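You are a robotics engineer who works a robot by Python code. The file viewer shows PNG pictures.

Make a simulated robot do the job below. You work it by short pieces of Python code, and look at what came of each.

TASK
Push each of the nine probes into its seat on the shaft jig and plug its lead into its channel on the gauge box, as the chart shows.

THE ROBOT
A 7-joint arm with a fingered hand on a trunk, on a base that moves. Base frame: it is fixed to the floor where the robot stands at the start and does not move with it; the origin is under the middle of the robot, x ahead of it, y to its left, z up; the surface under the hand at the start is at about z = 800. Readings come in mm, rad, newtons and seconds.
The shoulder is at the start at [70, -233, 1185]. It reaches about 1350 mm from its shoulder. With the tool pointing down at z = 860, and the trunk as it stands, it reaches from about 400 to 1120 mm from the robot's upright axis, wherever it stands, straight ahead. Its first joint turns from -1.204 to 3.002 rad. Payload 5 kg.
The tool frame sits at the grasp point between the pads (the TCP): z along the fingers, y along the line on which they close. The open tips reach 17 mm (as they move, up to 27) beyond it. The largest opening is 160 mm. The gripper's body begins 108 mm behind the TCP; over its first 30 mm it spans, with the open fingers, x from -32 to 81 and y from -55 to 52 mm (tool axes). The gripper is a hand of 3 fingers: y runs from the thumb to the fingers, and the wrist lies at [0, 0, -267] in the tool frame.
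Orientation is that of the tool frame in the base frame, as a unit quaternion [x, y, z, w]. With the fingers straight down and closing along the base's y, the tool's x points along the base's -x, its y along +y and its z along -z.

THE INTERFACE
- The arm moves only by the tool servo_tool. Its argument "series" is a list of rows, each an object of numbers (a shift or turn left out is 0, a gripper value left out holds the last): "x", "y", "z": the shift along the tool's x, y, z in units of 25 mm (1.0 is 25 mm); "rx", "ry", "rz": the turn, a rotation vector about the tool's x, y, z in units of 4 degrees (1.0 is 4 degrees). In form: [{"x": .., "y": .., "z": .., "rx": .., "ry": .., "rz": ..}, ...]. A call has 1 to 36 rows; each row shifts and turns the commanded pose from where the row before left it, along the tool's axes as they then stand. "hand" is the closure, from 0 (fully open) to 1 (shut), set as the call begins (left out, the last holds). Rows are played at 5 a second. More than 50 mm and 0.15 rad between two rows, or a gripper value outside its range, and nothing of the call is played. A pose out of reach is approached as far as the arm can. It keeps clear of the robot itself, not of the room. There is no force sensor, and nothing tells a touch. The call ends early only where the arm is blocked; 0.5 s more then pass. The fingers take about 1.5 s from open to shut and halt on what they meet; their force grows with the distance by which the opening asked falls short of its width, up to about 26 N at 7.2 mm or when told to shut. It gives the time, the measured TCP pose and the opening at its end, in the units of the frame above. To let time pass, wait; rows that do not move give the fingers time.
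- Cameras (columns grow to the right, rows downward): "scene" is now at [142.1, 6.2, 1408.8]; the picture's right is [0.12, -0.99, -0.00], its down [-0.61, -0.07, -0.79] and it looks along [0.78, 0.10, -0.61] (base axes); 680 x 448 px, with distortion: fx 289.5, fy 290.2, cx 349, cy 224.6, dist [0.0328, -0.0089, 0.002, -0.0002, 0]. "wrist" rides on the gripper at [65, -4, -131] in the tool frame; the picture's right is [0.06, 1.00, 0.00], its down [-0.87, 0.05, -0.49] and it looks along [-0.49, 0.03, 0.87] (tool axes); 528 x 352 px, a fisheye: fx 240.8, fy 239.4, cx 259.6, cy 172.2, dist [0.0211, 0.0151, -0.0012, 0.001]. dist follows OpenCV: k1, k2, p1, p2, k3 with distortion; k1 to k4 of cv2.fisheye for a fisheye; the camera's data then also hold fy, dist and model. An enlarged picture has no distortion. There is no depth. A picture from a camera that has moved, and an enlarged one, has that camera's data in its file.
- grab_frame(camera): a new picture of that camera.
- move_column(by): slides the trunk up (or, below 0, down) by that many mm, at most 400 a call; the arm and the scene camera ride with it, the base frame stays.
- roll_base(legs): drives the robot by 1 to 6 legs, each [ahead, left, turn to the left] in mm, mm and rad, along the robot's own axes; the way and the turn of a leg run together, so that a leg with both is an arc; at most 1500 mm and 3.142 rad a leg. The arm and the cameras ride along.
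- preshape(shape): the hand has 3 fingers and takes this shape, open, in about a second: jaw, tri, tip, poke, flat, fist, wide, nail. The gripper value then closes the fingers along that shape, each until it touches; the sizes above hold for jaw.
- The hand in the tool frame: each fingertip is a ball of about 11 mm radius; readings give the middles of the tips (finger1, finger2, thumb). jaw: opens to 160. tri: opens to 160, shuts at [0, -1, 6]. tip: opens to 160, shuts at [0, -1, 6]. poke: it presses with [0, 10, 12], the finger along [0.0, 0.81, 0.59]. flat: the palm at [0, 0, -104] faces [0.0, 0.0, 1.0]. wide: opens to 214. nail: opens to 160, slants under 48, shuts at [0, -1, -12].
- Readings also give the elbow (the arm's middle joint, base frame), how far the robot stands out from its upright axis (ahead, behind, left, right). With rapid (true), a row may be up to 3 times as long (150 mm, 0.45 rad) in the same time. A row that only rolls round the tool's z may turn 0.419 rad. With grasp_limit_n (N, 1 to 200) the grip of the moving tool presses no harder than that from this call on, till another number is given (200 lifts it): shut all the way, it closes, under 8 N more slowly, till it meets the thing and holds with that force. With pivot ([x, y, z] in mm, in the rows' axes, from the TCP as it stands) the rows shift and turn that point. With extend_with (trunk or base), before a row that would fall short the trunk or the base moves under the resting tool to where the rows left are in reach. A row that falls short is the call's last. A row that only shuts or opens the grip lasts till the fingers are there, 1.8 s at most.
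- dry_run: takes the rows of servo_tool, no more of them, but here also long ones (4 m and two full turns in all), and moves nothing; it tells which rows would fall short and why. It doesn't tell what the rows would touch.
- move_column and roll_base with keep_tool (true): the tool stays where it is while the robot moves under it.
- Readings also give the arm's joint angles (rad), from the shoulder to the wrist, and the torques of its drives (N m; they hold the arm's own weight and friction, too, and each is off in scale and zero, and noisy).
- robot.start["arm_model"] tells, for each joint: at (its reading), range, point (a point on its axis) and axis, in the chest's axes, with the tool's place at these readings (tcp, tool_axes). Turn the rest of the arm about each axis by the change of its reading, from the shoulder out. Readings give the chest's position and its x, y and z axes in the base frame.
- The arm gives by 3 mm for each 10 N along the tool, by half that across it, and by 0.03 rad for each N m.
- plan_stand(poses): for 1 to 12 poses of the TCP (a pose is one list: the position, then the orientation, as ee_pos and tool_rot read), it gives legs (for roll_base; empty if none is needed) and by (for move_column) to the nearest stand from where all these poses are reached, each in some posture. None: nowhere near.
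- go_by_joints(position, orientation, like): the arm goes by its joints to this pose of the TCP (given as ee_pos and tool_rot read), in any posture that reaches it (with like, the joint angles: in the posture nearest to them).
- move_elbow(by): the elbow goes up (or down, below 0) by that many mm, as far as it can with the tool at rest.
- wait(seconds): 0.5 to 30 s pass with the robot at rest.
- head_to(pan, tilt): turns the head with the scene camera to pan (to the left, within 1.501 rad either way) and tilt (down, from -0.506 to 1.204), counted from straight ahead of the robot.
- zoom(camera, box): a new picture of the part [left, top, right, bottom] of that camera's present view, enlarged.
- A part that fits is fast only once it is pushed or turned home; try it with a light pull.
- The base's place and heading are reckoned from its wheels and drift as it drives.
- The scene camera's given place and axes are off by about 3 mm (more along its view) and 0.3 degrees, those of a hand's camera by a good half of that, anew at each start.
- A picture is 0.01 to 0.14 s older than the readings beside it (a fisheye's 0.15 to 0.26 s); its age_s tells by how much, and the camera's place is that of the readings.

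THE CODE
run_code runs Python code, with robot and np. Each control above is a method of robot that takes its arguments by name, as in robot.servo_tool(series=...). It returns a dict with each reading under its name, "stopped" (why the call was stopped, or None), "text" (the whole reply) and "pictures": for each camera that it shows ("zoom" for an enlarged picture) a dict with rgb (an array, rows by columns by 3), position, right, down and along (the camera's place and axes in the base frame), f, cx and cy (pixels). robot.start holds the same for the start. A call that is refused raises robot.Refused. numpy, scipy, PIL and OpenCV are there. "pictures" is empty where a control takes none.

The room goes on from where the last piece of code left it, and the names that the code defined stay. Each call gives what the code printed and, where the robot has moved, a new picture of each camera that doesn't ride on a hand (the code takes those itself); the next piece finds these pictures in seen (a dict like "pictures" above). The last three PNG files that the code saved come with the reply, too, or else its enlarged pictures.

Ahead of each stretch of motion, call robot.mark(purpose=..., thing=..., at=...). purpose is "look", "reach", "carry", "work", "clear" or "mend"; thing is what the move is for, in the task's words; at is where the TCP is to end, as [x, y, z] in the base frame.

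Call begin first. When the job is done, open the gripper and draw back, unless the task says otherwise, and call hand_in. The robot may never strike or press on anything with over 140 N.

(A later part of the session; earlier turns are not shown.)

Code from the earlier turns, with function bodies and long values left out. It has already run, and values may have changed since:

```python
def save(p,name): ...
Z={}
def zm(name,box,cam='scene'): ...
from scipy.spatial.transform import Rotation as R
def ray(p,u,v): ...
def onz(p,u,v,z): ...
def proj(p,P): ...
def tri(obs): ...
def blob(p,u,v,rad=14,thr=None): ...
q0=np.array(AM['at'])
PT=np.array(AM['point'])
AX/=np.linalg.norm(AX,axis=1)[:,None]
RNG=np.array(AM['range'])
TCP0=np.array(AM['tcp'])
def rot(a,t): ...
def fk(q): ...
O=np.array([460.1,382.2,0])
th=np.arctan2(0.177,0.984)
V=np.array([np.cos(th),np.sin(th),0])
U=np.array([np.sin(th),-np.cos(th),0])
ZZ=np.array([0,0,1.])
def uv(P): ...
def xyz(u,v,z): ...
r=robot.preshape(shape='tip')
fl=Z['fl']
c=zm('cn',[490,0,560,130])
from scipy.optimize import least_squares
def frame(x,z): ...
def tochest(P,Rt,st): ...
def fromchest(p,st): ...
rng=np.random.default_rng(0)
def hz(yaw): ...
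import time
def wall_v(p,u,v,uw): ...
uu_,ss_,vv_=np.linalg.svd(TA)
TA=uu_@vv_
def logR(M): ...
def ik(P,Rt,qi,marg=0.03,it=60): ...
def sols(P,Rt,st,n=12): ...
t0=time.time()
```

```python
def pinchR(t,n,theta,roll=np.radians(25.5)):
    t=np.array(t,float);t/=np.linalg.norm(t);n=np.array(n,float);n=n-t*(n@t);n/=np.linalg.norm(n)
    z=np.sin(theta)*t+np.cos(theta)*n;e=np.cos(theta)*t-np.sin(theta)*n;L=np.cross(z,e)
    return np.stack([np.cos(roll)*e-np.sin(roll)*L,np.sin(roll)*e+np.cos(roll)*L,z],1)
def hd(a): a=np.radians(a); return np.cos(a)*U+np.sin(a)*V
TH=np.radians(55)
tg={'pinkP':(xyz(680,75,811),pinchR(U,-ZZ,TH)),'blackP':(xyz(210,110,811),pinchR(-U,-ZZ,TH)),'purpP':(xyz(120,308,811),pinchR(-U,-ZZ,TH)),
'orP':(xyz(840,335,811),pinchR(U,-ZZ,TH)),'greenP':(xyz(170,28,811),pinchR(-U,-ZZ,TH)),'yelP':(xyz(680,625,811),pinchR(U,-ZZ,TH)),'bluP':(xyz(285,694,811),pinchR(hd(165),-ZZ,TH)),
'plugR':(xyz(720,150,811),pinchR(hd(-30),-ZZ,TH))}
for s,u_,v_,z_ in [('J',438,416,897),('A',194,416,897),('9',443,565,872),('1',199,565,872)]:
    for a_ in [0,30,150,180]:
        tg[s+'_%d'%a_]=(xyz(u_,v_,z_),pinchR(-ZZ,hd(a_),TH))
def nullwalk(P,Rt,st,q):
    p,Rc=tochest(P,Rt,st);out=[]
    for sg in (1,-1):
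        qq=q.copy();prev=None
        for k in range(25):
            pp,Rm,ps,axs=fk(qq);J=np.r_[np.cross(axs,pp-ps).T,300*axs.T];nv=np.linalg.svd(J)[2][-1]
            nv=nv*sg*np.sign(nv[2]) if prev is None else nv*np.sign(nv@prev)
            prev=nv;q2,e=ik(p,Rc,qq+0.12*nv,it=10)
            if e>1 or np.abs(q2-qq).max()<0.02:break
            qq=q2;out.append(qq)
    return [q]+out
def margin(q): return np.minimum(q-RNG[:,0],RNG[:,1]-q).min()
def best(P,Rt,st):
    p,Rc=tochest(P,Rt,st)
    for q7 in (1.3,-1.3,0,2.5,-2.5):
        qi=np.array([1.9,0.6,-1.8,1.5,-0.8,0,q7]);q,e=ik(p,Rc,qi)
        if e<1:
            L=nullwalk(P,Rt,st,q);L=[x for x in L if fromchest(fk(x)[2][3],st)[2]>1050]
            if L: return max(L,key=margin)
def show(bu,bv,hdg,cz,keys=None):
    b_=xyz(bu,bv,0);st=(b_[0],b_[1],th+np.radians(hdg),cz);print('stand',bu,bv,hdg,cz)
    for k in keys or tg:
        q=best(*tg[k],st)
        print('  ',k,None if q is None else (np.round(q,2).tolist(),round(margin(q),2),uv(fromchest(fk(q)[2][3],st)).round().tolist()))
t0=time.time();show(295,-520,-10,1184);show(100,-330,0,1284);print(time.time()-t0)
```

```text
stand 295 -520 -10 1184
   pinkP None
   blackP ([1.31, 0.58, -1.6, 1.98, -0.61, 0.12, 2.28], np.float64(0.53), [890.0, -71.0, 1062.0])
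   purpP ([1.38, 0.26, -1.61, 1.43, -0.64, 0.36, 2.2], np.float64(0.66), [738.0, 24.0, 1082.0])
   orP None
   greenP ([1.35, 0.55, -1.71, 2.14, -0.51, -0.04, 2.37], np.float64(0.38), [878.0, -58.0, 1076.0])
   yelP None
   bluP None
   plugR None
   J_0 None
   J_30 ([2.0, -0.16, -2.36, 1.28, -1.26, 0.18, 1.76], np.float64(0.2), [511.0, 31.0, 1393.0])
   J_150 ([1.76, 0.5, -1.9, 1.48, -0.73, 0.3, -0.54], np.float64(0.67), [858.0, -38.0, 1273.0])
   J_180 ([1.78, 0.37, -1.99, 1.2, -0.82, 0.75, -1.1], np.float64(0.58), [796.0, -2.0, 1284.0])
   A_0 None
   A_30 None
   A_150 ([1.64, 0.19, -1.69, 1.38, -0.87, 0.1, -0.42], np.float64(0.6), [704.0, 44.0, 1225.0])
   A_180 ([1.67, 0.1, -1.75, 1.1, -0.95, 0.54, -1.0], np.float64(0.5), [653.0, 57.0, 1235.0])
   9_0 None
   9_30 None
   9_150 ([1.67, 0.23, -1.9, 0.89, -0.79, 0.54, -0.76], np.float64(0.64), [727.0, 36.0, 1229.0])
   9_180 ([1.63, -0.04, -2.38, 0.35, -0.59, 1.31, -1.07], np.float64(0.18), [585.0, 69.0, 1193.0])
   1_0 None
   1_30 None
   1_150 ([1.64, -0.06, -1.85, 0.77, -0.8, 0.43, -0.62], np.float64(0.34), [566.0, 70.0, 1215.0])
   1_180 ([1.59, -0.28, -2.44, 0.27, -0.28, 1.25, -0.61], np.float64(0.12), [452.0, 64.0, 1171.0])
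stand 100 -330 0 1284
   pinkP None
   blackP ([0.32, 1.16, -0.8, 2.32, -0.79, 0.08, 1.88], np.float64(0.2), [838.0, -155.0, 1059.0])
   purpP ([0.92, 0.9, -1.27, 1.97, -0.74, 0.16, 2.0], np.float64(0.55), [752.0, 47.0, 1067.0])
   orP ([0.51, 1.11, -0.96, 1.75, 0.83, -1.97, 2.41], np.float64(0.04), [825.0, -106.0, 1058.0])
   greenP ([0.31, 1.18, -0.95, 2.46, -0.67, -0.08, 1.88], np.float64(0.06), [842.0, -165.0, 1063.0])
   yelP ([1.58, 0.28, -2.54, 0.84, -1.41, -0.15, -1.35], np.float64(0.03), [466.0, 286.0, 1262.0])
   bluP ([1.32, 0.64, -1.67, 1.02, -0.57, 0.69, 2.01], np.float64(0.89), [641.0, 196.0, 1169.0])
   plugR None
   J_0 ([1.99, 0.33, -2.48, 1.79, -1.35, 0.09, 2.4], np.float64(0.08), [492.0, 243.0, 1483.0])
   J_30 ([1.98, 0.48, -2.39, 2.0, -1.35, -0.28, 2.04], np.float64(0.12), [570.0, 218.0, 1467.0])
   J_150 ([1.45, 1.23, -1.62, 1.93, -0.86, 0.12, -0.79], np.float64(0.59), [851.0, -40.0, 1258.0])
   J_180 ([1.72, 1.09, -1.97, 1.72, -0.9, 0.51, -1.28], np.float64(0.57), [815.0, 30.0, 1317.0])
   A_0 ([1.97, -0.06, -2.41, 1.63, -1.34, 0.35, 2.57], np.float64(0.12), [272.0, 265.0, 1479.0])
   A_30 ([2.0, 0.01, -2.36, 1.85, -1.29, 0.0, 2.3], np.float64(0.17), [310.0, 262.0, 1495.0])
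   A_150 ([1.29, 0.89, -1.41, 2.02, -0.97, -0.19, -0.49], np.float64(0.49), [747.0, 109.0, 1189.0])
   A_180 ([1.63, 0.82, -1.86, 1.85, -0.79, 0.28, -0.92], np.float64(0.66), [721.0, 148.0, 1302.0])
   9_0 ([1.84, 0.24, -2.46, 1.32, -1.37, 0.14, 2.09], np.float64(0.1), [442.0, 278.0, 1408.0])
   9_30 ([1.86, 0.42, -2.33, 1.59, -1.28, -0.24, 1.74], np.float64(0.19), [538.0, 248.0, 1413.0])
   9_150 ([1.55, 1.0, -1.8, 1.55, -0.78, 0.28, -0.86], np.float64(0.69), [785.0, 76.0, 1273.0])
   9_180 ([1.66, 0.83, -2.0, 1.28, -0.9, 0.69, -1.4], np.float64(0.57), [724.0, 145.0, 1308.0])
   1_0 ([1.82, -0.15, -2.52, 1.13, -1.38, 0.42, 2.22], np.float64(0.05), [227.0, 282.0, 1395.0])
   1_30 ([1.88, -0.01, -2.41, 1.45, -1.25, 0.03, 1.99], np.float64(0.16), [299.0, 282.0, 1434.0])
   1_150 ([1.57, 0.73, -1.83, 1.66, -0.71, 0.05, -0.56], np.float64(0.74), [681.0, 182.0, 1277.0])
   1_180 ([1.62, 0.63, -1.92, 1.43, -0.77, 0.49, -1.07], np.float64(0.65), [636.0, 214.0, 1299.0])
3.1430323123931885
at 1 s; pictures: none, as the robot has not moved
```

```python
KX=np.array([[[0,-a_[2],a_[1]],[a_[2],0,-a_[0]],[-a_[1],a_[0],0]] for a_ in AX]);KX2=KX@KX
def bfk(Q):
    N=len(Q);Rm=np.tile(np.eye(3),(N,1,1));t=np.zeros((N,3));ps=np.zeros((N,7,3));axs=np.zeros((N,7,3))
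    for i in range(7):
        ps[:,i]=Rm@PT[i]+t;axs[:,i]=Rm@AX[i];dq=(Q[:,i]-q0[i])[:,None,None]
        Ri=np.eye(3)+np.sin(dq)*KX[i]+(1-np.cos(dq))*KX2[i]
        t=np.einsum('nij,nj->ni',Rm,PT[i]-Ri@PT[i])+t;Rm=Rm@Ri
    return Rm@TCP0+t,Rm@TA,ps,axs
def bik(P,Rt,Q,it=40):
    lo,hi=RNG[:,0],RNG[:,1]
    for k in range(it):
        p,Rm,ps,axs=bfk(Q)
        e=np.c_[P-p,300*R.from_matrix(Rt@Rm.transpose(0,2,1)).as_rotvec()];n=np.linalg.norm(e,axis=1)
        J=np.concatenate([np.cross(axs,p[:,None]-ps),300*axs],2).transpose(0,2,1)
        dq=np.einsum('nji,nj->ni',J,np.linalg.solve(J@J.transpose(0,2,1)+(10+5*n)[:,None,None]*np.eye(6),e[...,None])[...,0])
        dq*=np.minimum(1,0.6/np.abs(dq).max(1).clip(1e-9))[:,None]
        Q=Q+dq
        if k<12: Q=np.clip(Q,lo,hi)
    return Q,n,ps
def uvs(P): P=P-O; return np.stack([P@U,P@V,P[...,2]],-1)
def armclear(ps,st):
    W=uvs(fromchest(ps.reshape(-1,3),st)).reshape(-1,7,3)
    pts=np.concatenate([W[:,3:4]*(1-s)+W[:,4:5]*s for s in np.linspace(0,1,7)]+[W[:,1:2]*(1-s)+W[:,3:4]*s for s in (.5,.75)]+[W[:,5:6]],1)
    u,v,z=pts[...,0],pts[...,1],pts[...,2]
    dt=np.hypot(np.maximum(0,-v),np.maximum(0,z-830))
    zc=np.clip(z,800,1095);dc=np.sqrt(np.maximum(0,505-u)**2+(v-(390+(zc-800)*.306))**2+(z-zc)**2)
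    return np.minimum.reduce([dt,dc,985-u,737-v]).min(1),W
def survey(st,keys,n=60):
    Ps=[];Rs=[]
    for k in keys:
        p,Rc=tochest(*tg[k],st);Ps+= [p]*n;Rs+=[Rc]*n
    Q=rng.uniform(RNG[:,0],RNG[:,1],(len(Ps),7));Q[:,0]=rng.uniform(0,2.2,len(Q));Q[:,1]=rng.uniform(-.3,1.3,len(Q));Q[:,2]=rng.uniform(-2.5,.8,len(Q))
    Q,e,ps=bik(np.array(Ps),np.array(Rs),Q);cl,W=armclear(ps,st)
    m=np.minimum(Q-RNG[:,0],RNG[:,1]-Q).min(1);m[(e>1)|(cl<70)]=-9
    out={}
    for i,k in enumerate(keys):
        j=i*n+np.argmax(m[i*n:(i+1)*n]);out[k]=(m[j],Q[j],W[j,3],cl[j])
    return out
def mkst(bu,bv,hdg,cz): b_=xyz(bu,bv,0);return (b_[0],b_[1],th+np.radians(hdg),cz)
keys=['pinkP','blackP','purpP','orP','greenP','yelP','bluP','plugR','J_0','A_0','J_150','A_180','9_0','1_0','9_180','1_180']
print(keys);t0=time.time()
for cz in (1284,1500):
  for bu in (-150,0,150,300):
    for hdg in (0,-30,-55):
        o=survey(mkst(bu,-320,hdg,cz),keys,40)
        print(cz,bu,hdg,' '.join('%5.2f'%o[k][0] if o[k][0]>-9 else '  -- ' for k in keys))
print(time.time()-t0)
```

```text
['pinkP', 'blackP', 'purpP', 'orP', 'greenP', 'yelP', 'bluP', 'plugR', 'J_0', 'A_0', 'J_150', 'A_180', '9_0', '1_0', '9_180', '1_180']
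1284 -150 0  0.27  0.40  0.64  0.51  0.26  0.59  0.31  0.28  0.05 -0.01  0.57  0.47  0.09 -0.00  0.29  0.37
1284 -150 -30  0.23  0.60  0.65  0.64  0.43   --    --   0.05  0.17  0.09  0.63  0.54  0.20  0.00   --   0.42
1284 -150 -55  0.28  0.64  0.38  0.35  0.57   --    --   0.04  0.12 -0.09  0.36  0.15 -0.25 -0.29   --    -- 
1284 0 0  0.00  0.25  0.55  0.25  0.10  0.27  0.07  0.05 -0.00  0.04  0.65  0.48  0.05  0.03  0.48  0.55
1284 0 -30 -0.02  0.47  0.63  0.30  0.30  0.25   --  -0.04 -0.02 -0.02  0.65  0.66  0.07 -0.04  0.29  0.38
1284 0 -55  0.03  0.67  0.30  0.39  0.48   --    --  -0.01 -0.02 -0.17  0.40  0.10 -0.23 -0.46   --  -0.27
1284 150 0 -0.03  0.18  0.53  0.05  0.04  0.07  0.09 -0.04  0.07 -0.00  0.53  0.64  0.07 -0.01  0.59  0.63
1284 150 -30 -0.05  0.40  0.64  0.09  0.24  0.03   --  -0.03  0.01 -0.23  0.73  0.50 -0.02 -0.13  0.42  0.25
1284 150 -55 -0.04  0.53  0.17  0.24  0.42   --    --  -0.09 -0.13 -0.31  0.34 -0.02 -0.35   --    --  -0.38
1284 300 0 -0.06  0.19  0.59 -0.05  0.09 -0.01  0.00 -0.02 -0.00 -0.00  0.11  0.69 -0.01 -0.11  0.66  0.66
1284 300 -30 -0.00  0.42  0.42 -0.01  0.29 -0.20   --  -0.00 -0.09 -0.32  0.61  0.31 -0.05 -0.47  0.34  0.07
1284 300 -55 -0.14  0.36 -0.00  0.05  0.39   --    --  -0.25 -0.19 -0.53  0.21 -0.20 -0.55   --    --  -0.55
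1500 -150 0  0.51  0.74  0.88  0.85  0.60   --    --   0.34  0.15  0.06  0.82  0.70  0.34  0.13  0.25  0.57
1500 -150 -30  0.48  0.59  0.60  0.62  0.74   --    --   0.17  0.25  0.10  0.65  0.61  0.36  0.18   --   0.20
1500 -150 -55  0.55  0.34  0.21   --   0.55   --    --   0.38  0.16  0.04  0.23  0.03   --    --    --    -- 
1500 0 0  0.23  0.61  0.86  0.57  0.49  0.46  0.40  0.16  0.00 -0.01  0.87  0.62  0.19  0.13  0.60  0.71
1500 0 -30  0.22  0.75  0.71  0.56  0.64   --    --   0.01  0.12 -0.02  0.70  0.59  0.27  0.02   --   0.24
1500 0 -55  0.30  0.60  0.19  0.23  0.64   --    --   0.13  0.09 -0.10  0.31  0.01   --    --    --    -- 
1500 150 0  0.07  0.54  0.85  0.24  0.44  0.41  0.26 -0.00  0.10 -0.00  0.74  0.76  0.09  0.04  0.64  0.56
1500 150 -30  0.04  0.73  0.56  0.38  0.60   --    --  -0.04  0.03 -0.04  0.76  0.46  0.13 -0.31  0.26  0.12
1500 150 -55  0.08  0.51  0.10  0.28  0.60   --    --  -0.07 -0.01 -0.28  0.29 -0.09   --    --    --    -- 
1500 300 0 -0.01  0.55  0.88  0.13  0.48  0.00  0.07  0.00  0.04 -0.02  0.43  0.76  0.06  0.11  0.70  0.59
1500 300 -30  0.00  0.72  0.38  0.17  0.64   --    --  -0.05 -0.03 -0.16  0.67  0.27 -0.07   --   0.20 -0.07
1500 300 -55  0.03  0.39 -0.04  0.20  0.44   --    --  -0.21 -0.16 -0.55  0.19 -0.24   --    --    --    -- 
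9.0958731174469
at 1 s; pictures: none, as the robot has not moved
```

```python
tg['redP']=(xyz(105,175,811),pinchR(-U,-ZZ,TH))
tg['plugR2']=(xyz(650,150,811),pinchR(hd(-20),-ZZ,TH))
tg['plugR3']=(xyz(800,250,811),pinchR(hd(-10),-ZZ,TH))
tg['5_195']=(xyz(321,565,872),pinchR(-ZZ,hd(195),TH))
keys=['redP','pinkP','orP','greenP','yelP','bluP','plugR','plugR2','plugR3','J_150','A_180','9_180','1_180','5_195']
def fam(st,keys,n=150):
    for k in keys:
        p,Rc=tochest(*tg[k],st)
        Q=rng.uniform(RNG[:,0],RNG[:,1],(n,7));Q[:,0]=rng.uniform(0,2.2,n);Q[:,1]=rng.uniform(-.3,1.3,n);Q[:,2]=rng.uniform(-2.5,.8,n)
        Q,e,ps=bik(np.tile(p,(n,1)),np.tile(Rc,(n,1,1)),Q);cl,W=armclear(ps,st)
        m=np.minimum(Q-RNG[:,0],RNG[:,1]-Q).min(1);ok=(e<1)&(cl>70)&(m>0.03)&(Q[:,0]>-0.3)&(Q[:,1]<1.6)
        idx=np.where(ok)[0]
        if not len(idx): print(k,'none');continue
        idx=idx[np.argsort(Q[idx,2])]
        for j in [idx[0],idx[np.argmax(m[idx])],idx[-1]]: print('%7s'%k,np.round(Q[j],2),'%.2f'%m[j],W[j,3].round(),round(cl[j]))
fam(mkst(-50,-300,0,1400),keys)
```

```text
redP [ 1.49  1.04 -2.51  2.08  0.03  0.25  1.88] 0.06 [ 655.   73. 1351.] 134
   redP [ 0.09  1.   -0.57  2.05 -0.95  0.13  1.6 ] 0.46 [ 646. -169. 1086.] 134
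   redP [-0.08  0.65 -0.09  2.02 -1.43 -0.02  1.51] 0.04 [ 521. -228.  951.] 134
  pinkP [ 1.07  1.3  -2.33  2.05  1.41 -1.92  2.7 ] 0.06 [ 718.  -89. 1296.] 117
  pinkP [-0.02 -0.18  0.66  2.06  1.17 -0.69  0.64] 0.22 [ 105. -208.  845.] 90
  pinkP [ 1.39 -0.15  2.49  2.1  -0.36 -0.49 -0.03] 0.08 [ 125.  314. 1271.] 134
    orP [ 1.58  0.96 -2.52  1.4  -1.17 -0.67 -1.36] 0.04 [ 633.  108. 1376.] 94
    orP [ 0.14  0.88 -0.39  1.43  0.97 -1.52  2.  ] 0.49 [ 608. -144. 1043.] 88
    orP [ 1.45  0.04  2.33  1.51 -0.14 -0.04 -0.38] 0.24 [ 235.  323. 1310.] 105
 greenP [ 1.4   1.33 -2.52  2.22 -0.09  0.24  1.6 ] 0.05 [ 723.  -80. 1346.] 134
 greenP [-0.21  1.32 -0.63  2.22 -0.57  0.21  1.51] 0.30 [ 723. -233. 1242.] 134
 greenP [-0.21  1.32 -0.63  2.22 -0.57  0.21  1.51] 0.30 [ 723. -233. 1242.] 134
   yelP [ 1.35  0.41 -2.38  0.59 -1.23 -0.31 -1.58] 0.18 [ 383.  278. 1265.] 100
   yelP [ 0.78  0.47 -0.74  0.74  0.95 -1.41  2.  ] 0.51 [ 417.  150. 1058.] 92
   yelP [ 1.34 -0.09  2.14  0.93  0.03  0.59 -0.19] 0.31 [ 165.  313. 1255.] 112
   bluP [ 1.01  0.05  0.96  0.58  0.97 -1.77 -1.71] 0.24 [ 243.  255. 1123.] 100
   bluP [ 1.06  0.09  1.01  0.45  1.13 -1.69 -1.88] 0.32 [ 268.  266. 1150.] 96
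   bluP [ 0.96  0.07  1.35  0.58 -0.97 -1.77 -0.01] 0.24 [ 260.  233. 1091.] 89
  plugR [ 0.51 -0.17  0.94  1.67  1.36 -0.2   0.68] 0.11 [121.  64. 926.] 96
  plugR [ 0.58 -0.21  1.06  1.68  1.25 -0.13  0.64] 0.19 [ 98.  93. 949.] 119
  plugR [ 1.53 -0.02  2.47  1.77 -0.19  0.22 -0.04] 0.09 [ 195.  330. 1353.] 134
 plugR2 [ 0.36 -0.28  0.8   1.84  1.34 -0.28  0.62] 0.12 [ 57.  -9. 899.] 70
 plugR2 [ 0.36 -0.28  0.8   1.84  1.34 -0.28  0.62] 0.12 [ 57.  -9. 899.] 70
 plugR2 [ 1.51 -0.18  2.49  1.92 -0.21  0.06 -0.  ] 0.08 [ 105.  324. 1342.] 134
 plugR3 [ 1.58  0.97 -2.53  1.53 -1.37 -0.61 -1.04] 0.03 [ 636.  104. 1376.] 121
 plugR3 [ 0.5  -0.08  0.92  1.57  1.1  -0.37  0.61] 0.32 [168.  63. 921.] 91
 plugR3 [ 1.56  0.1   2.53  1.64 -0.34 -0.02 -0.37] 0.04 [ 263.  326. 1365.] 134
  J_150 [ 1.8   1.28 -2.34  1.75 -0.51  0.32 -0.98] 0.23 [ 714.  -44. 1420.] 142
  J_150 [ 1.36  1.34 -1.76  1.74 -0.7   0.27 -1.07] 0.77 [ 722.  -70. 1362.] 142
  J_150 [ 1.77  0.18  2.32  1.66  1.37 -0.05 -0.14] 0.10 [ 309.  312. 1487.] 142
  A_180 [ 1.86  0.85 -2.52  1.81 -0.32  0.4  -1.02] 0.05 [ 590.  150. 1485.] 172
  A_180 [ 1.45  1.01 -1.86  1.78 -0.78  0.31 -1.22] 0.69 [ 641.   95. 1356.] 172
  A_180 [ 1.81 -0.14  2.46  1.72  1.32  0.08 -0.34] 0.11 [ 130.  320. 1508.] 159
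  9_180 [ 1.7   0.8  -2.53  1.13 -0.35  0.94 -1.28] 0.04 [ 573.  175. 1426.] 81
  9_180 [ 1.48  0.87 -1.99  1.02 -0.95  0.79 -1.72] 0.52 [ 590.  156. 1355.] 86
  9_180 [ 1.18  0.83 -1.28  0.85 -1.42  0.42 -2.06] 0.04 [ 574.  150. 1261.] 86
  1_180 [ 1.74  0.65 -2.49  1.41 -0.24  0.64 -0.98] 0.08 [ 506.  228. 1452.] 156
  1_180 [ 1.49  0.77 -1.96  1.36 -0.74  0.53 -1.3 ] 0.61 [ 552.  193. 1358.] 154
  1_180 [ 0.95  0.68 -0.87  1.22 -1.43  0.05 -1.68] 0.03 [ 516.  153. 1159.] 110
  5_195 [ 1.69  0.67 -2.49  1.17 -0.46  0.95 -1.44] 0.08 [ 514.  225. 1431.] 120
  5_195 [ 1.54  0.73 -2.09  1.08 -0.94  0.83 -1.79] 0.47 [ 532.  211. 1371.] 131
  5_195 [ 1.26  0.72 -1.44  0.92 -1.43  0.47 -2.12] 0.04 [ 525.  198. 1272.] 119
at 1 s; pictures: none, as the robot has not moved
```

```python
def survey2(st,keys,n=24):
    Ps=[];Rs=[]
    for k in keys:
        p,Rc=tochest(*tg[k],st);Ps+= [p]*n;Rs+=[Rc]*n
    N=len(Ps);Q=np.c_[rng.uniform(1,2,N),rng.uniform(.2,1.1,N),rng.uniform(-2.56,-1.2,N),rng.uniform(.6,2,N),rng.uniform(-1.4,-.5,N),rng.uniform(-.8,.8,N),rng.uniform(-2.5,2.5,N)]
    Q,e,ps=bik(np.array(Ps),np.array(Rs),Q,30);cl,W=armclear(ps,st)
    m=np.minimum(Q-RNG[:,0],RNG[:,1]-Q).min(1);m[(e>1)|(cl<65)|(Q[:,4]>0.3)|(Q[:,2]>-0.3)]=-9
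    out={}
    for i,k in enumerate(keys):
        j=i*n+np.argmax(m[i*n:(i+1)*n]);out[k]=(m[j],Q[j],W[j,3],cl[j])
    return out
T2=np.radians(50)
for k,(u_,v_,a_) in dict(pr=(665,190,-10),pw=(778,248,-5),pg=(730,102,-20),pp=(725,270,10),pk=(818,103,0),pb=(700,615,20),pinkP=(680,75,10),orP=(840,335,10),yelP=(680,625,10),bluP=(285,694,165)).items(): tg[k]=(xyz(u_,v_,811),pinchR(hd(a_),-ZZ,T2))
keys=['pr','pw','pg','pp','pk','pb','pinkP','orP','yelP','bluP','greenP','J_150','A_180','9_180','1_180']
print(keys)
for cz in (1300,1540):
  for bu,bv in ((-300,-260),(-150,-260),(0,-300),(-150,-400),(0,-450)):
    for hdg in (20,0,-20,-40):
        o=survey2(mkst(bu,bv,hdg,cz),keys)
        print(cz,'%4d %4d %3d'%(bu,bv,hdg),' '.join('%5.2f'%o[k][0] if o[k][0]>-9 else '  -- ' for k in keys))
```

```text
['pr', 'pw', 'pg', 'pp', 'pk', 'pb', 'pinkP', 'orP', 'yelP', 'bluP', 'greenP', 'J_150', 'A_180', '9_180', '1_180']
1300 -300 -260  20  0.30  0.51  0.41  0.63  0.49   --   0.48  0.57  0.56  0.69  0.44  0.63  0.65 -0.03  0.36
1300 -300 -260   0  0.08  0.39  0.05  0.59  0.69   --   0.59  0.55  0.59  0.48  0.44  0.45  0.42 -0.03  0.48
1300 -300 -260 -20  0.31  0.36  0.14  0.50  0.55  0.34  0.57  0.37  0.03   --   0.52  0.55  0.47   --   0.37
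1300 -300 -260 -40  0.35  0.41  0.19  0.58  0.59   --   0.53  0.49   --    --   0.54  0.55  0.45   --   0.17
1300 -150 -260  20  0.02  0.25  0.17  0.43  0.51   --   0.33  0.70  0.29   --   0.20  0.60  0.52  0.25  0.52
1300 -150 -260   0 -0.10  0.09 -0.18  0.21  0.35 -0.89  0.19  0.49  0.32 -0.19  0.20  0.58  0.53  0.38  0.58
1300 -150 -260 -20 -0.00  0.32 -0.00  0.40  0.26 -0.72  0.06  0.35  0.37  0.44  0.30  0.63  0.55  0.28  0.56
1300 -150 -260 -40  0.07  0.23  0.09  0.48  0.29  0.23  0.15  0.50  0.21   --   0.44  0.64  0.60   --   0.31
1300    0 -300  20 -0.08 -0.15 -0.13 -0.06  0.17   --  -0.37  0.28  0.06 -0.75  0.04  0.54  0.48  0.42  0.61
1300    0 -300   0 -0.11 -0.03 -0.15 -0.01 -0.14   --  -0.27  0.19  0.15 -0.42  0.09  0.64  0.62  0.47  0.65
1300    0 -300 -20 -0.01  0.10 -0.04  0.08  0.02   --   0.17  0.31  0.24   --   0.21  0.69  0.62  0.46  0.63
1300    0 -300 -40  0.03  0.16 -0.00  0.18  0.11  0.06  0.18  0.29 -1.20   --   0.36  0.69  0.48  0.13  0.15
1300 -150 -400  20 -0.11  0.19 -0.05  0.36  0.40   --   0.39  0.57  0.43  0.58  0.32  0.76  0.47  0.20  0.52
1300 -150 -400   0 -0.00  0.16 -0.03  0.25  0.24 -0.00  0.06  0.48  0.07   --   0.37  0.61  0.48  0.05  0.50
1300 -150 -400 -20  0.07  0.22  0.07  0.47  0.23   --   0.38  0.49   --    --   0.50  0.63  0.58   --   0.33
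1300 -150 -400 -40  0.12  0.42  0.13  0.33  0.30   --   0.23  0.61   --    --   0.66  0.57  0.34   --    -- 
1300    0 -450  20 -0.09 -0.05 -0.29 -0.00  0.03   --  -0.31  0.26  0.29  0.25  0.21  0.68  0.58  0.39  0.55
1300    0 -450   0 -0.03  0.05 -0.06  0.10  0.00   --  -0.09  0.26 -0.39   --   0.31  0.63  0.63  0.25  0.57
1300    0 -450 -20  0.02  0.11  0.00  0.26  0.23   --   0.15  0.32   --    --   0.46  0.68  0.61   --   0.25
1300    0 -450 -40  0.06  0.16  0.04  0.21  0.18   --   0.20  0.41   --    --   0.63  0.48  0.15   --    -- 
1540 -300 -260  20  0.31  0.59  0.37 -0.00 -0.00  0.43  0.49  0.54 -0.02   --  -0.11  0.60  0.93  0.32  0.75
1540 -300 -260   0  0.48  0.73  0.49  0.73  0.65   --   0.42  0.67   --    --   0.81  0.81  0.66   --   0.63
1540 -300 -260 -20  0.42  0.73  0.40  0.56  0.68   --   0.53  0.41   --    --   0.73  0.67  0.60   --   0.41
1540 -300 -260 -40  0.46  0.33  0.42  0.54  0.49   --   0.52   --    --    --   0.58  0.45  0.51   --    -- 
1540 -150 -260  20  0.38  0.62  0.48  0.81  0.66  0.00  0.62  0.68  0.63  0.69  0.61  0.90  0.76  0.71  0.82
1540 -150 -260   0  0.21  0.47  0.27  0.62  0.58   --   0.46  0.58  0.47  0.24  0.62  0.91  0.69  0.54  0.69
1540 -150 -260 -20  0.17  0.42  0.19  0.67  0.67 -1.00  0.75  0.55   --    --   0.70  0.77  0.63   --   0.61
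1540 -150 -260 -40  0.22  0.56  0.20  0.37  0.54   --   0.59  0.51   --    --   0.66  0.66  0.54   --   0.11
1540    0 -300  20  0.15  0.33  0.22  0.38  0.58   --   0.21  0.68  0.43   --   0.49  0.77  0.72  0.73  0.83
1540    0 -300   0  0.08  0.21  0.09  0.25  0.34   --   0.06  0.58  0.45  0.33  0.53  0.88  0.77  0.61  0.73
1540    0 -300 -20  0.08  0.20  0.06  0.27  0.28   --   0.06  0.63   --    --   0.63  0.79  0.68  0.33  0.54
1540    0 -300 -40  0.06  0.24  0.08  0.53  0.30   --   0.12  0.63   --    --   0.72  0.69  0.39   --  -0.02
1540 -150 -400  20  0.35  0.56  0.37  0.73  0.54   --   0.59  0.52   --    --   0.71  1.06  0.83   --   0.70
1540 -150 -400   0  0.24  0.29  0.24  0.65  0.65   --   0.62  0.72   --    --   0.77  0.78  0.70   --   0.49
1540 -150 -400 -20  0.24  0.47  0.22  0.56  0.66   --   0.56  0.38   --    --   0.83  0.71  0.58   --    -- 
1540 -150 -400 -40  0.35  0.37  0.24  0.44  0.59   --   0.66   --    --    --   0.66  0.34  0.18   --    -- 
1540    0 -450  20  0.19  0.31  0.20  0.41  0.46 -0.31  0.25  0.63   --    --   0.63  1.05  0.83  0.42  0.75
1540    0 -450   0  0.11  0.28  0.09  0.34  0.33   --   0.15  0.65   --    --   0.72  0.85  0.71   --   0.42
1540    0 -450 -20  0.12  0.28  0.10  0.37  0.31   --   0.15  0.60   --    --   0.84  0.66  0.56   --    -- 
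1540    0 -450 -40  0.16  0.31  0.07  0.44  0.33   --   0.20   --    --    --   0.71  0.31  0.00   --    --
at 1 s; pictures: none, as the robot has not moved
```

```python
p=zm('f1',[200,0,500,120],'wrist');print(p['f'],p['cx'],p['cy'])
p=zm('f2',[380,0,520,140],'wrist');print(p['f'],p['cx'],p['cy'])
p=zm('f3',[0,280,330,448]);print(p['f'],p['cx'],p['cy'])
```

```text
215.8 65.0 462.7
264.3 -38.9 566.6
614.7 719.4 -28.5
at 1 s; pictures: f1.png, f2.png, f3.png
```

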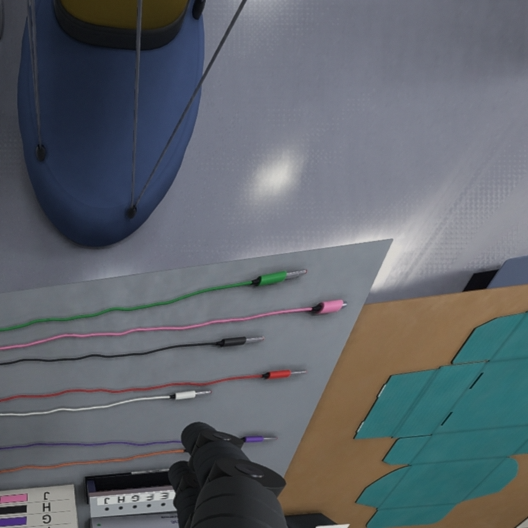

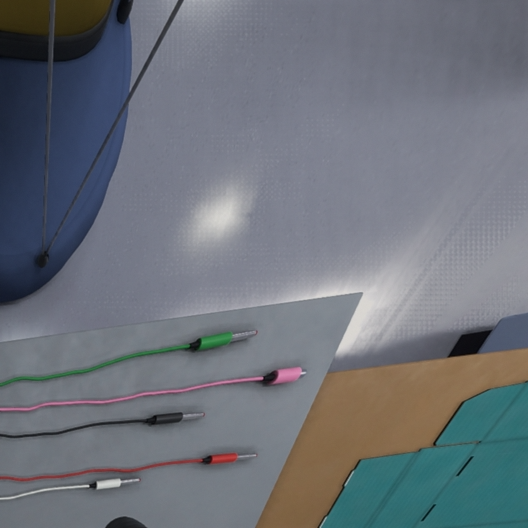

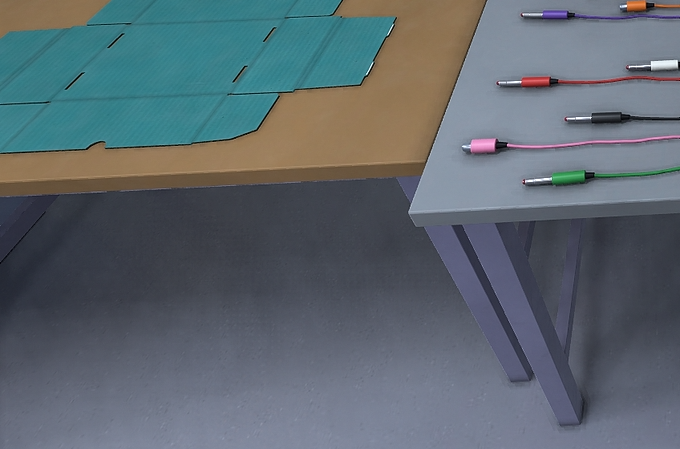

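```python
f1=Z['f1'];print([onz(f1,u,v,200).round() for u,v in [(95,245),(160,200),(200,100),(20,100),(40,200)]])
robot.mark(purpose='reach',thing='red probe',at=xyz(105,175,811).round().tolist())
r=robot.move_column(by=350,keep_tool=True);print(r['text'])
al=np.radians(20)+th;dd=xyz(-150,-262,0)[:2]
Vm=np.array([[np.sin(al),-(1-np.cos(al))],[1-np.cos(al),np.sin(al)]])/al
tw=np.linalg.solve(Vm,dd);print(tw,al)
r=robot.roll_base(legs=[[float(tw[0]),float(tw[1]),float(al)]],keep_tool=True);print(r['text'])
r=robot.head_to(pan=-1.05,tilt=0.95);print(r['text'])
```

```text
[array([326.,  -4., 200.]), array([206., 194., 200.]), array([ 10., 254., 200.]), array([  41., -254.,  200.]), array([ 230., -197.,  200.])]
clock: 6.6
ee_pos: [688.9, -86.9, 1105.7]
tool_rot: [0.0, 1.0, 0.001, 0.0]
opening: 159.8
shape: tip
fingertips: [[15.1, 90.2, 7.2], [-14.3, 90.1, 6.4], [0.2, -92.0, 4.6]]
joint angles: [1.784, 0.483, -2.016, 1.941, -1.185, 0.052, 1.426]
joint torques: [49.21, -4.04, 18.67, -0.36, 0.01, 0.12, 0.52]
elbow: [573.9, -465.5, 1629.1]
trunk travel left (down, up): [-925.0, 15.0]
robot x, y, heading: [0.3, -0.8, 0.001]
stands out: [743.0, 280.0, 280.0, 560.0]
chest position: [6.1, -6.4, 1533.7]
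chest axes: [[1.0, 0.0, -0.0049], [0.0, 1.0, 0.0031], [0.0049, -0.0031, 1.0]]
head pan, tilt: [0.122, 0.656]
[298.995 425.908] 0.5270406621171169
clock: 12.9
ee_pos: [691.7, -83.4, 1105.5]
tool_rot: [-0.002, 1.0, 0.0, 0.0]
opening: 159.9
shape: tip
fingertips: [[15.3, 90.1, 6.0], [-14.3, 90.1, 6.4], [0.2, -92.0, 4.6]]
joint angles: [1.974, 1.461, -2.183, 2.372, -1.395, -0.124, 1.171]
joint torques: [17.91, -17.68, 15.67, 2.89, 0.03, 0.2, 0.48]
elbow: [512.9, -453.8, 1552.2]
trunk travel left (down, up): [-924.0, 16.0]
robot x, y, heading: [127.1, 253.6, 0.287]
stands out: [524.0, 280.0, 280.0, 885.0]
chest position: [136.2, 246.5, 1533.4]
chest axes: [[0.959, 0.2834, -0.0021], [-0.2834, 0.959, 0.0061], [0.0037, -0.0052, 1.0]]
head pan, tilt: [0.122, 0.656]
cut short: leg 1
clock: 14.7
ee_pos: [691.9, -83.1, 1105.5]
tool_rot: [-0.002, 1.0, 0.0, 0.0]
opening: 159.9
shape: tip
fingertips: [[15.3, 90.1, 6.0], [-14.3, 90.1, 6.4], [0.2, -92.0, 4.6]]
joint angles: [1.974, 1.461, -2.183, 2.372, -1.395, -0.124, 1.171]
joint torques: [18.0, -16.81, 16.13, 2.53, -0.04, 0.13, 0.43]
elbow: [511.5, -452.4, 1550.5]
trunk travel left (down, up): [-924.0, 16.0]
robot x, y, heading: [127.0, 253.5, 0.287]
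stands out: [524.0, 280.0, 280.0, 885.0]
chest position: [136.3, 246.8, 1533.4]
chest axes: [[0.959, 0.2833, -0.0022], [-0.2833, 0.959, 0.0059], [0.0038, -0.005, 1.0]]
head pan, tilt: [-1.051, 0.951]
at 15 s; pictures: scene
```

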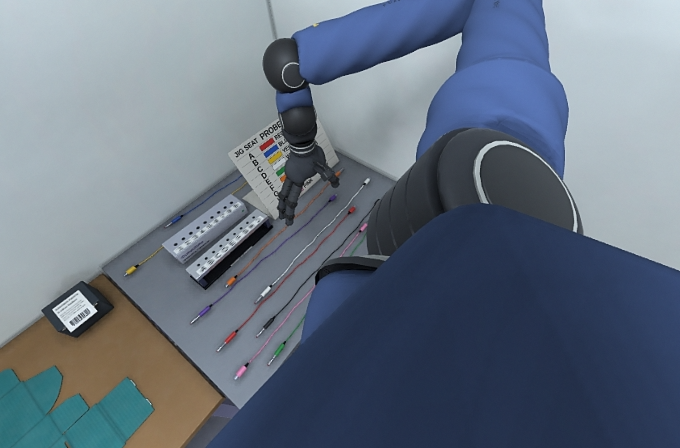

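```python
S1=seen['scene'];print({k:v for k,v in S1.items() if k!='rgb'})
last=r
def azel(p,u,v,h):
    o,dd=ray(p,u,v);return round(np.degrees(np.arctan2(dd[1],dd[0])-h),1),round(np.degrees(np.arcsin(-dd[2])),1)
for u,v in [(430,120),(415,170),(378,200),(365,240),(318,272),(300,345),(230,420),(210,448)]: print((u,v),azel(S1,u,v,0.287))
print('cam in robot',rot(ZZ,-0.287)@(S1['position']-np.array([127,253.5,0])))
zm('g1',[155,180,285,295]); zm('g2',[100,160,260,290])
```

```text
{'position': array([ 236.9,  209.7, 1733.8]), 'right': array([-0.691, -0.723, -0.001]), 'down': array([-0.59 ,  0.565, -0.576]), 'along': array([ 0.417, -0.398, -0.817]), 'f': 289.5, 'cx': 349.0, 'cy': 224.6, 'fy': 290.2, 'dist': array([ 0.033, -0.009,  0.002, -0.   ,  0.   ]), 'model': 'radial', 'age_s': 0.047}
(430, 120) (np.float64(-77.9), np.float64(33.8))
(415, 170) (np.float64(-77.4), np.float64(42.9))
(378, 200) (np.float64(-68.9), np.float64(49.6))
(365, 240) (np.float64(-66.0), np.float64(57.7))
(318, 272) (np.float64(-46.5), np.float64(63.4))
(300, 345) (np.float64(-25.1), np.float64(74.4))
(230, 420) (np.float64(24.5), np.float64(71.3))
(210, 448) (np.float64(34.3), np.float64(69.3))
cam in robot [  93.006  -73.119 1733.8  ]
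at 15 s; pictures: g1.png, g2.png
```

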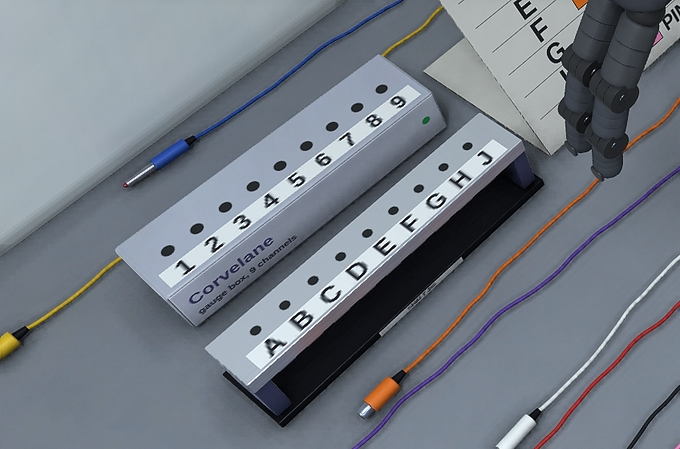

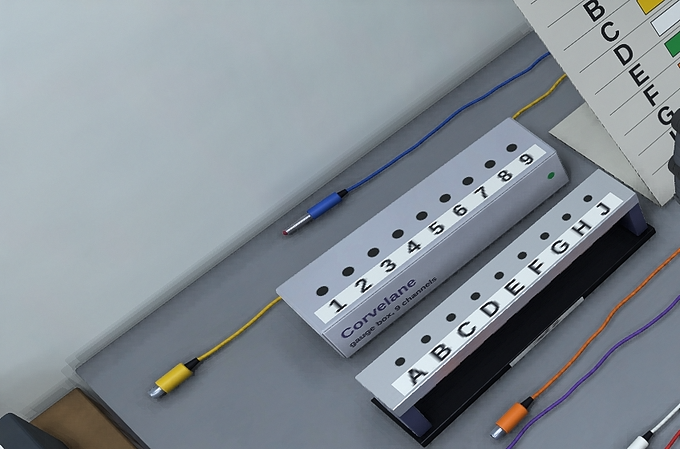

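```python
def drive_to(u_,v_,hdg,cur):
    x,y,h=cur;al=th+np.radians(hdg)-h;dd=(rot(ZZ,-h)@(xyz(u_,v_,0)-np.array([x,y,0])))[:2]
    Vm=np.array([[np.sin(al),-(1-np.cos(al))],[1-np.cos(al),np.sin(al)]])/al if abs(al)>1e-4 else np.eye(2)
    tw=np.linalg.solve(Vm,dd);return [float(tw[0]),float(tw[1]),float(al)]
leg=drive_to(-150,-265,9,last['robot x, y, heading']);print(leg)
r=last=robot.roll_base(legs=[leg]);print(r['text'])
print(uv(r['ee_pos']),uv(r['robot x, y, heading'][:2]+[0]))
S2=robot.grab_frame(camera='scene')['pictures']['scene']
px=proj(S2,[xyz(194,416,868),xyz(438,416,868),xyz(199,565,846),xyz(443,565,846)]);print(px)
cx_,cy_=px.mean(0);zm('g3',[int(cx_-62),int(cy_-52),int(cx_+62),int(cy_+52)])
W2=robot.grab_frame(camera='wrist')['pictures']['wrist'];save(W2,'w.png')
```

```text
[113.75684620477773, 204.43295614159783, 0.0480544443977407]
clock: 17.1
ee_pos: [755.7, 181.1, 1104.9]
tool_rot: [-0.027, 1.0, 0.0, -0.001]
opening: 159.9
shape: tip
fingertips: [[15.3, 90.1, 6.0], [-14.3, 90.1, 6.4], [0.2, -92.0, 4.6]]
joint angles: [1.974, 1.461, -2.183, 2.372, -1.395, -0.124, 1.169]
joint torques: [19.18, -17.48, 16.09, 2.5, -0.13, 0.07, 0.45]
elbow: [594.0, -198.3, 1550.1]
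trunk travel left (down, up): [-924.0, 16.0]
robot x, y, heading: [178.0, 491.4, 0.336]
stands out: [525.0, 280.0, 280.0, 884.0]
chest position: [183.9, 482.6, 1533.7]
chest axes: [[0.9433, 0.3318, -0.0027], [-0.3318, 0.9433, 0.0052], [0.0043, -0.004, 1.0]]
head pan, tilt: [-1.051, 0.951]
[ 250.256  255.329 1104.9  ] [-157.417 -258.312    0.   ]
[[276.351 229.889]
 [321.828 190.439]
 [251.872 212.142]
 [296.895 176.642]]
at 17 s; pictures: scene, g3.png, w.png
```

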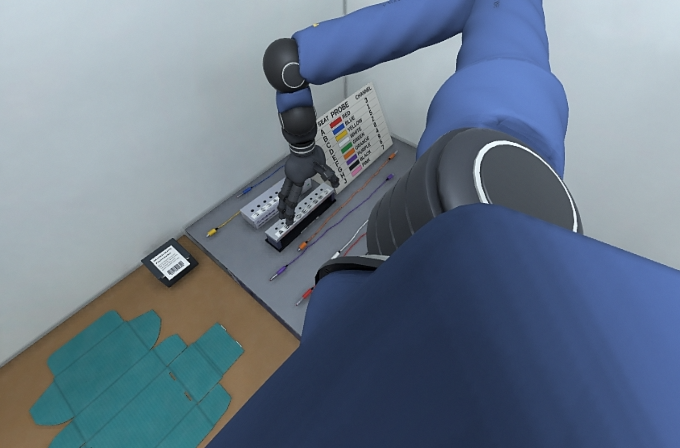

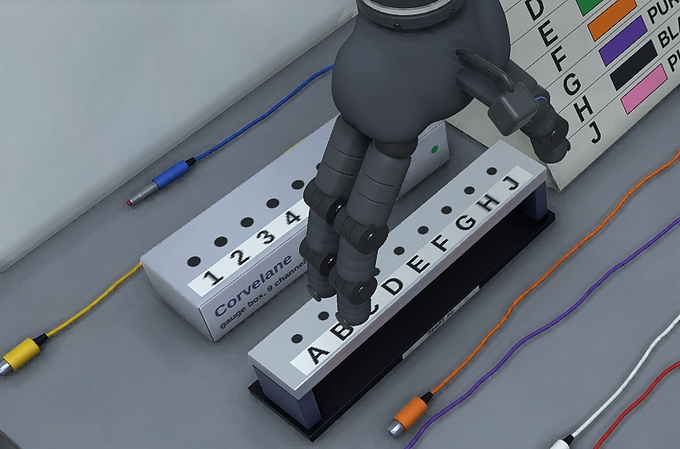

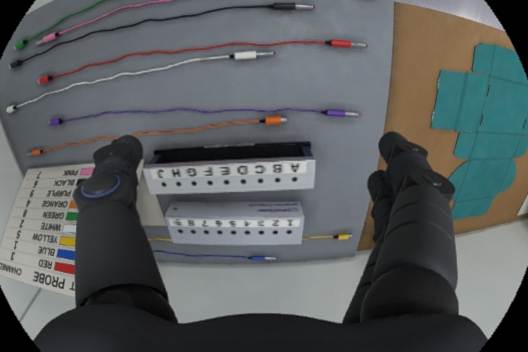

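```python
def zoom_at(P,cam='scene',half=None,base=None,name=None,size=60):
    # enlarged picture centred on the 3D point P; size = half width in mm
    b=base if base is not None else robot.grab_frame(camera=cam)['pictures'][cam]
    c=proj(b,P)[0];H,W=b['rgb'].shape[:2]
    if half is None: half=max(12,b['f']*size/np.linalg.norm(np.array(P)-b['position']))
    hy=half*(0.66 if cam=='scene' else 1)
    box=[int(max(0,c[0]-half)),int(max(0,c[1]-hy)),int(min(W,c[0]+half)),int(min(H,c[1]+hy))]
    p=robot.zoom(camera=cam,box=box)['pictures']['zoom']
    if name: Z[name]=p;save(p,name+'.png')
    return p
for nm,P,sz in [('k1',xyz(316,490,860),170),('k2',xyz(100,175,807),70),('k3',xyz(280,694,807),90)]:
    p=zoom_at(P,'wrist',base=W2,name=nm,size=sz);print(p['f'],p['cx'],p['cy'],p['rgb'].shape)
print(W2['position'],W2['right'],W2['down'],W2['along'])
```

```text
651.1 348.4 132.7 (528, 528, 3)
1047.9 -192.5 976.7 (528, 528, 3)
1699.1 272.2 -373.4 (528, 528, 3)
[ 692.   172.4 1236.3] [-0.117  0.993 -0.002] [0.866 0.103 0.49 ] [ 0.486  0.055 -0.872]
at 17 s; pictures: k1.png, k2.png, k3.png
```

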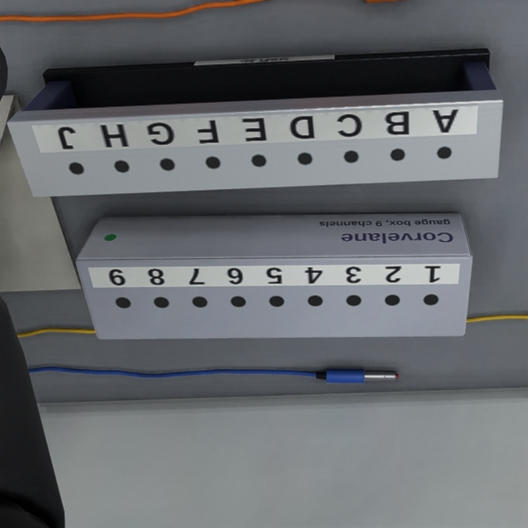

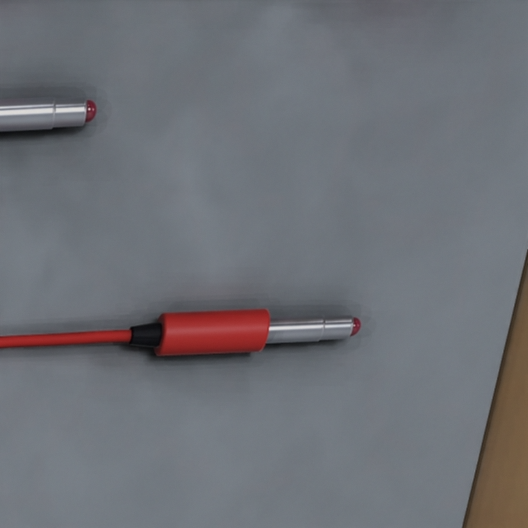

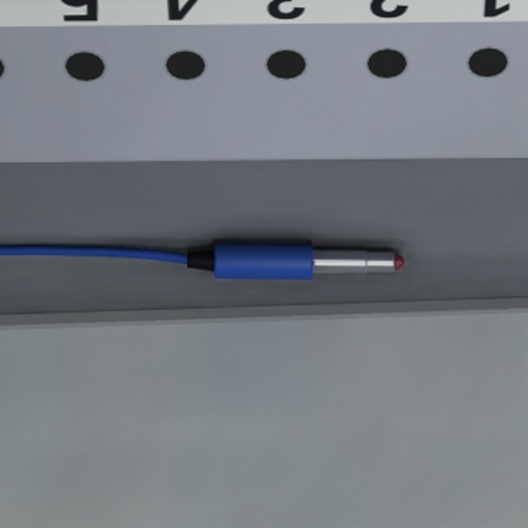

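```python
np.set_printoptions(precision=1,suppress=True,linewidth=170)
k1,k2,k3,g3=Z['k1'],Z['k2'],Z['k3'],Z['g3']
hw=dict(zip('JHGFEDCBA',[(76,168),(122,166),(167,164),(213,162),(259,160),(305,158),(351,156),(398,154),(444,152)]))
hw.update(zip('987654321',[(123,302),(161,302),(200,301),(238,301),(276,300),(315,300),(353,300),(392,299),(431,299)]))
hw={k:blob(k1,u,v,9) for k,(u,v) in hw.items()}
hs={'A':(296,339),'B':(323,316),'E':(398,250),'F':(422,230),'G':(446,209),'H':(469,190),'J':(491,171),'1':(193,262),'2':(220,241),'3':(247,222),'4':(273,203)}
hs={k:blob(g3,u,v,7) for k,(u,v) in hs.items()}
for k in hs:
    X,res=tri([(g3,)+hs[k],(k1,)+hw[k]]);print(k,uv(X),res)
for zz_ in (865,870,875):
    a_,j_=onz(k1,*hw['A'],zz_),onz(k1,*hw['J'],zz_);a2,j2=onz(g3,*hs['A'],zz_),onz(g3,*hs['J'],zz_);print(zz_,np.linalg.norm(a_-j_)/8,np.linalg.norm(a2-j2)/8)
for zz_ in (845,850,855):
    a_,j_=onz(k1,*hw['1'],zz_),onz(k1,*hw['9'],zz_);print(zz_,np.linalg.norm(a_-j_)/8)
print('red',[uv(onz(k2,u,v,807)) for u,v in [(361,325),(268,330),(158,333),(131,335),(214,310),(212,353),(300,321),(300,342)]])
print('blue tip',tri([(k3,399,262),(g3,130,203)]))
print('blue',[uv(onz(k3,u,v,807)) for u,v in [(404,262),(313,260),(215,259),(187,259)]],'edge',uv(onz(k3,260,308,800)),uv(onz(k3,260,320,800)))
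```

```text
A [198.5 419.1 867.1] [2.16, 2.16]
B [229.2 419.9 865.6] [2.28, 2.28]
E [323.4 423.7 858.9] [2.75, 2.75]
F [355.7 425.3 856. ] [2.99, 2.99]
G [388.7 427.6 851.9] [3.25, 3.25]
H [421.  428.5 850.3] [3.6, 3.6]
J [446.7 421.8 860.6] [3.94, 3.94]
1 [205.2 569.7 844.4] [1.11, 1.11]
2 [236.2 570.6 842.3] [1.13, 1.13]
3 [267.6 570.5 840.7] [1.12, 1.12]
4 [299.6 572.7 836.6] [1.02, 1.02]
865 30.96600053461854 30.338546900786238
870 30.54900618322319 30.16394660784893
875 30.132011831827846 29.98934631491162
845 31.045186189201058
850 30.648493291306846
855 30.251800393412633
red [array([ 55.1, 183.5, 807. ]), array([ 87.2, 183.1, 807. ]), array([125.3, 181.7, 807. ]), array([134.7, 181.7, 807. ]), array([106.7, 176. , 807. ]), array([105.8, 188.9, 807. ]), array([ 76.5, 181.1, 807. ]), array([ 75.4, 187.4, 807. ])]
blue tip (array([1210.5,  281.2,  790.6]), [0.01, 0.01])
blue [array([231. , 701.3, 807. ]), array([264.3, 698.3, 807. ]), array([300.1, 695.7, 807. ]), array([310.4, 695.1, 807. ])] edge [286.  731.8 800. ] [286.4 738.6 800. ]
at 17 s; pictures: none, as the robot has not moved
```

```python
from scipy.spatial.transform import Slerp
CAMT=None
def pose(r=None):
    r=r or last
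    return np.array(r['ee_pos'],float),R.from_quat(r['tool_rot']).as_matrix()
def rows_of(poses,P0,R0):
    rows=[]
    for P,Rm in poses:
        dp=R0.T@(P-P0)/25;rv=np.degrees(R.from_matrix(R0.T@Rm).as_rotvec())/4
        rows.append(dict(x=float(dp[0]),y=float(dp[1]),z=float(dp[2]),rx=float(rv[0]),ry=float(rv[1]),rz=float(rv[2])));P0,R0=P,Rm
    return rows
def path(wps,P0,R0,vmax=42,wmax=0.14,smooth=0.25,ease=True):
    # wps: list of (P,R) for the TCP; corners rounded; returns poses, one a row
    Ps=[P0]+[np.array(w[0],float) for w in wps];Rs=[R0]+[w[1] for w in wps]
    dP=[];dR=[]
    for i in range(len(wps)):
        rv=R.from_matrix(Rs[i].T@Rs[i+1]).as_rotvec()
        n=max(2,int(20*max(np.linalg.norm(Ps[i+1]-Ps[i])/vmax,np.linalg.norm(rv)/wmax)))
        for s in np.arange(n)/n:
            dP.append(Ps[i]+s*(Ps[i+1]-Ps[i]));dR.append(Rs[i]@R.from_rotvec(rv*s).as_matrix())
    dP.append(Ps[-1]);dR.append(Rs[-1]);dP=np.array(dP);dR=np.array(dR)
    k=30 if ease else 1
    ker=np.ones(k)/k
    def sm(A):
        A2=A.reshape(len(A),-1);A2=np.r_[np.tile(A2[0],(k-1,1)),A2,np.tile(A2[-1],(k-1,1))]
        return np.stack([np.convolve(A2[:,j],ker,'valid') for j in range(A2.shape[1])],1)
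    sP=sm(dP);sR=sm(dR).reshape(-1,3,3);N=int(np.ceil((len(sP)-1)/20))
    idx=np.round(np.linspace(0,len(sP)-1,N+1)).astype(int)[1:]
    out=[]
    for i in idx:
        a_,_,b_=np.linalg.svd(sR[i]);out.append((sP[i],a_@b_))
    return out
CMD=None
LOG=[]
def go(wps,hand=None,vmax=42,wmax=0.135,dry=False,frm=None,show=True,ease=True,hold=0,**kw):
    global last,CMD
    P0,R0=frm if frm is not None else (CMD if CMD is not None else pose())
    ps=path(wps,P0,R0,vmax,wmax,ease=ease);rows=rows_of(ps,P0,R0)+[dict(x=0.0)]*hold
    if dry:
        if len(rows)>36:
            st_=int(np.ceil(len(ps)/35));ps=ps[::-1][::st_][::-1];rows=rows_of(ps,P0,R0)
        t=robot.dry_run(series=rows)['text'];print('dry',len(rows),t);return t
    for i in range(0,len(rows),36):
        ch=[dict(r_) for r_ in rows[i:i+36]]
        if hand is not None: kw['hand']=float(hand)
        last=robot.servo_tool(series=ch,**kw);LOG.append(last['text'])
        extra=[l for l in last['text'].split('\n') if l.split(':')[0] not in KNOWN]
        if last['stopped'] or extra: print('!!',last['stopped'],extra)
        if last['stopped']: CMD=None;break
    else: CMD=ps[-1]
    P,Rm=pose()
    if show: print('t',last['clock'],'rows',len(rows),'tcp',uv(P),'err',uvd(P-wps[-1][0]),'rot err deg',np.degrees(R.from_matrix(Rm@wps[-1][1].T).as_rotvec()),'open',last['opening'],'q',last['joint angles'],'chest z',last['chest position'][2])
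    return last
def uvd(D): D=np.array(D);return np.array([D@U,D@V,D[2]])
KNOWN={'clock','ee_pos','tool_rot','opening','shape','fingertips','joint angles','joint torques','elbow','trunk travel left (down, up)','robot x, y, heading','stands out','chest position','chest axes','head pan, tilt'}
PC=np.array([-7.5,-0.5,6.0])
def tcp_for(Pp,Rm): return np.array(Pp)-Rm@PC
TH=np.radians(52)
Rr=pinchR(hd(178.5),-ZZ,TH)
wp=[(tcp_for(xyz(116+45,182,811+95),Rr),Rr)]
go(wp,dry=True)
```

```text
dry 12 every row is in reach
fingertips at the last pose, as now bent (base frame): [[732.0, 302.0, 955.0], [748.0, 288.0, 934.0], [585.0, 222.0, 883.0]]
at 17 s; pictures: scene
```

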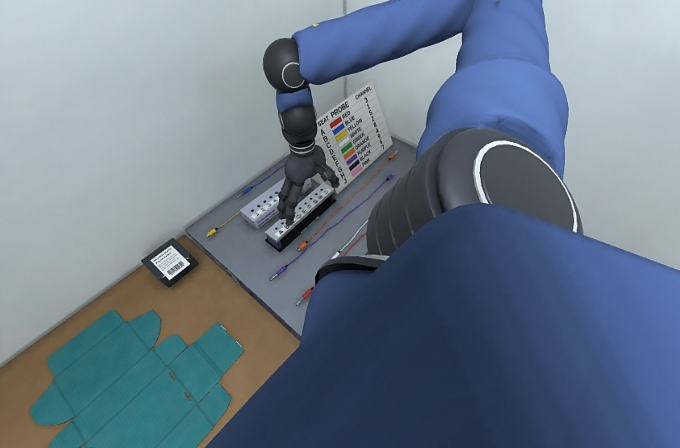

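```python
go(wp,hand=0.83);print(last['fingertips'])
def wrist(name=None):
    p=robot.grab_frame(camera='wrist')['pictures']['wrist']
    if name: Z[name]=p;save(p,name+'.png')
    return p
W3=wrist('w')
P,Rm=pose()
zoom_at(P-Rm[:,2]*30,'scene',name='s',size=120)
p=zoom_at(xyz(100,183,807),'wrist',base=W3,name='k4',size=50)
```

```text
!! None ["joints allow a turn about the tool's z of: [1.396, -4.538]"]
t 20.6 rows 12 tcp [161.9 178.1 917.3] err [ 0.5 -1.2  2.1] rot err deg [-0.2 -0.1 -0. ] open 27.3 q [1.443, 1.539, -2.443, 2.047, -0.215, 0.405, 1.613] chest z 1529.9
[[14.9, 23.7, 5.7], [-15.1, 23.9, 6.4], [-0.7, -24.5, 4.9]]
at 21 s; pictures: scene, w.png, s.png, k4.png
```

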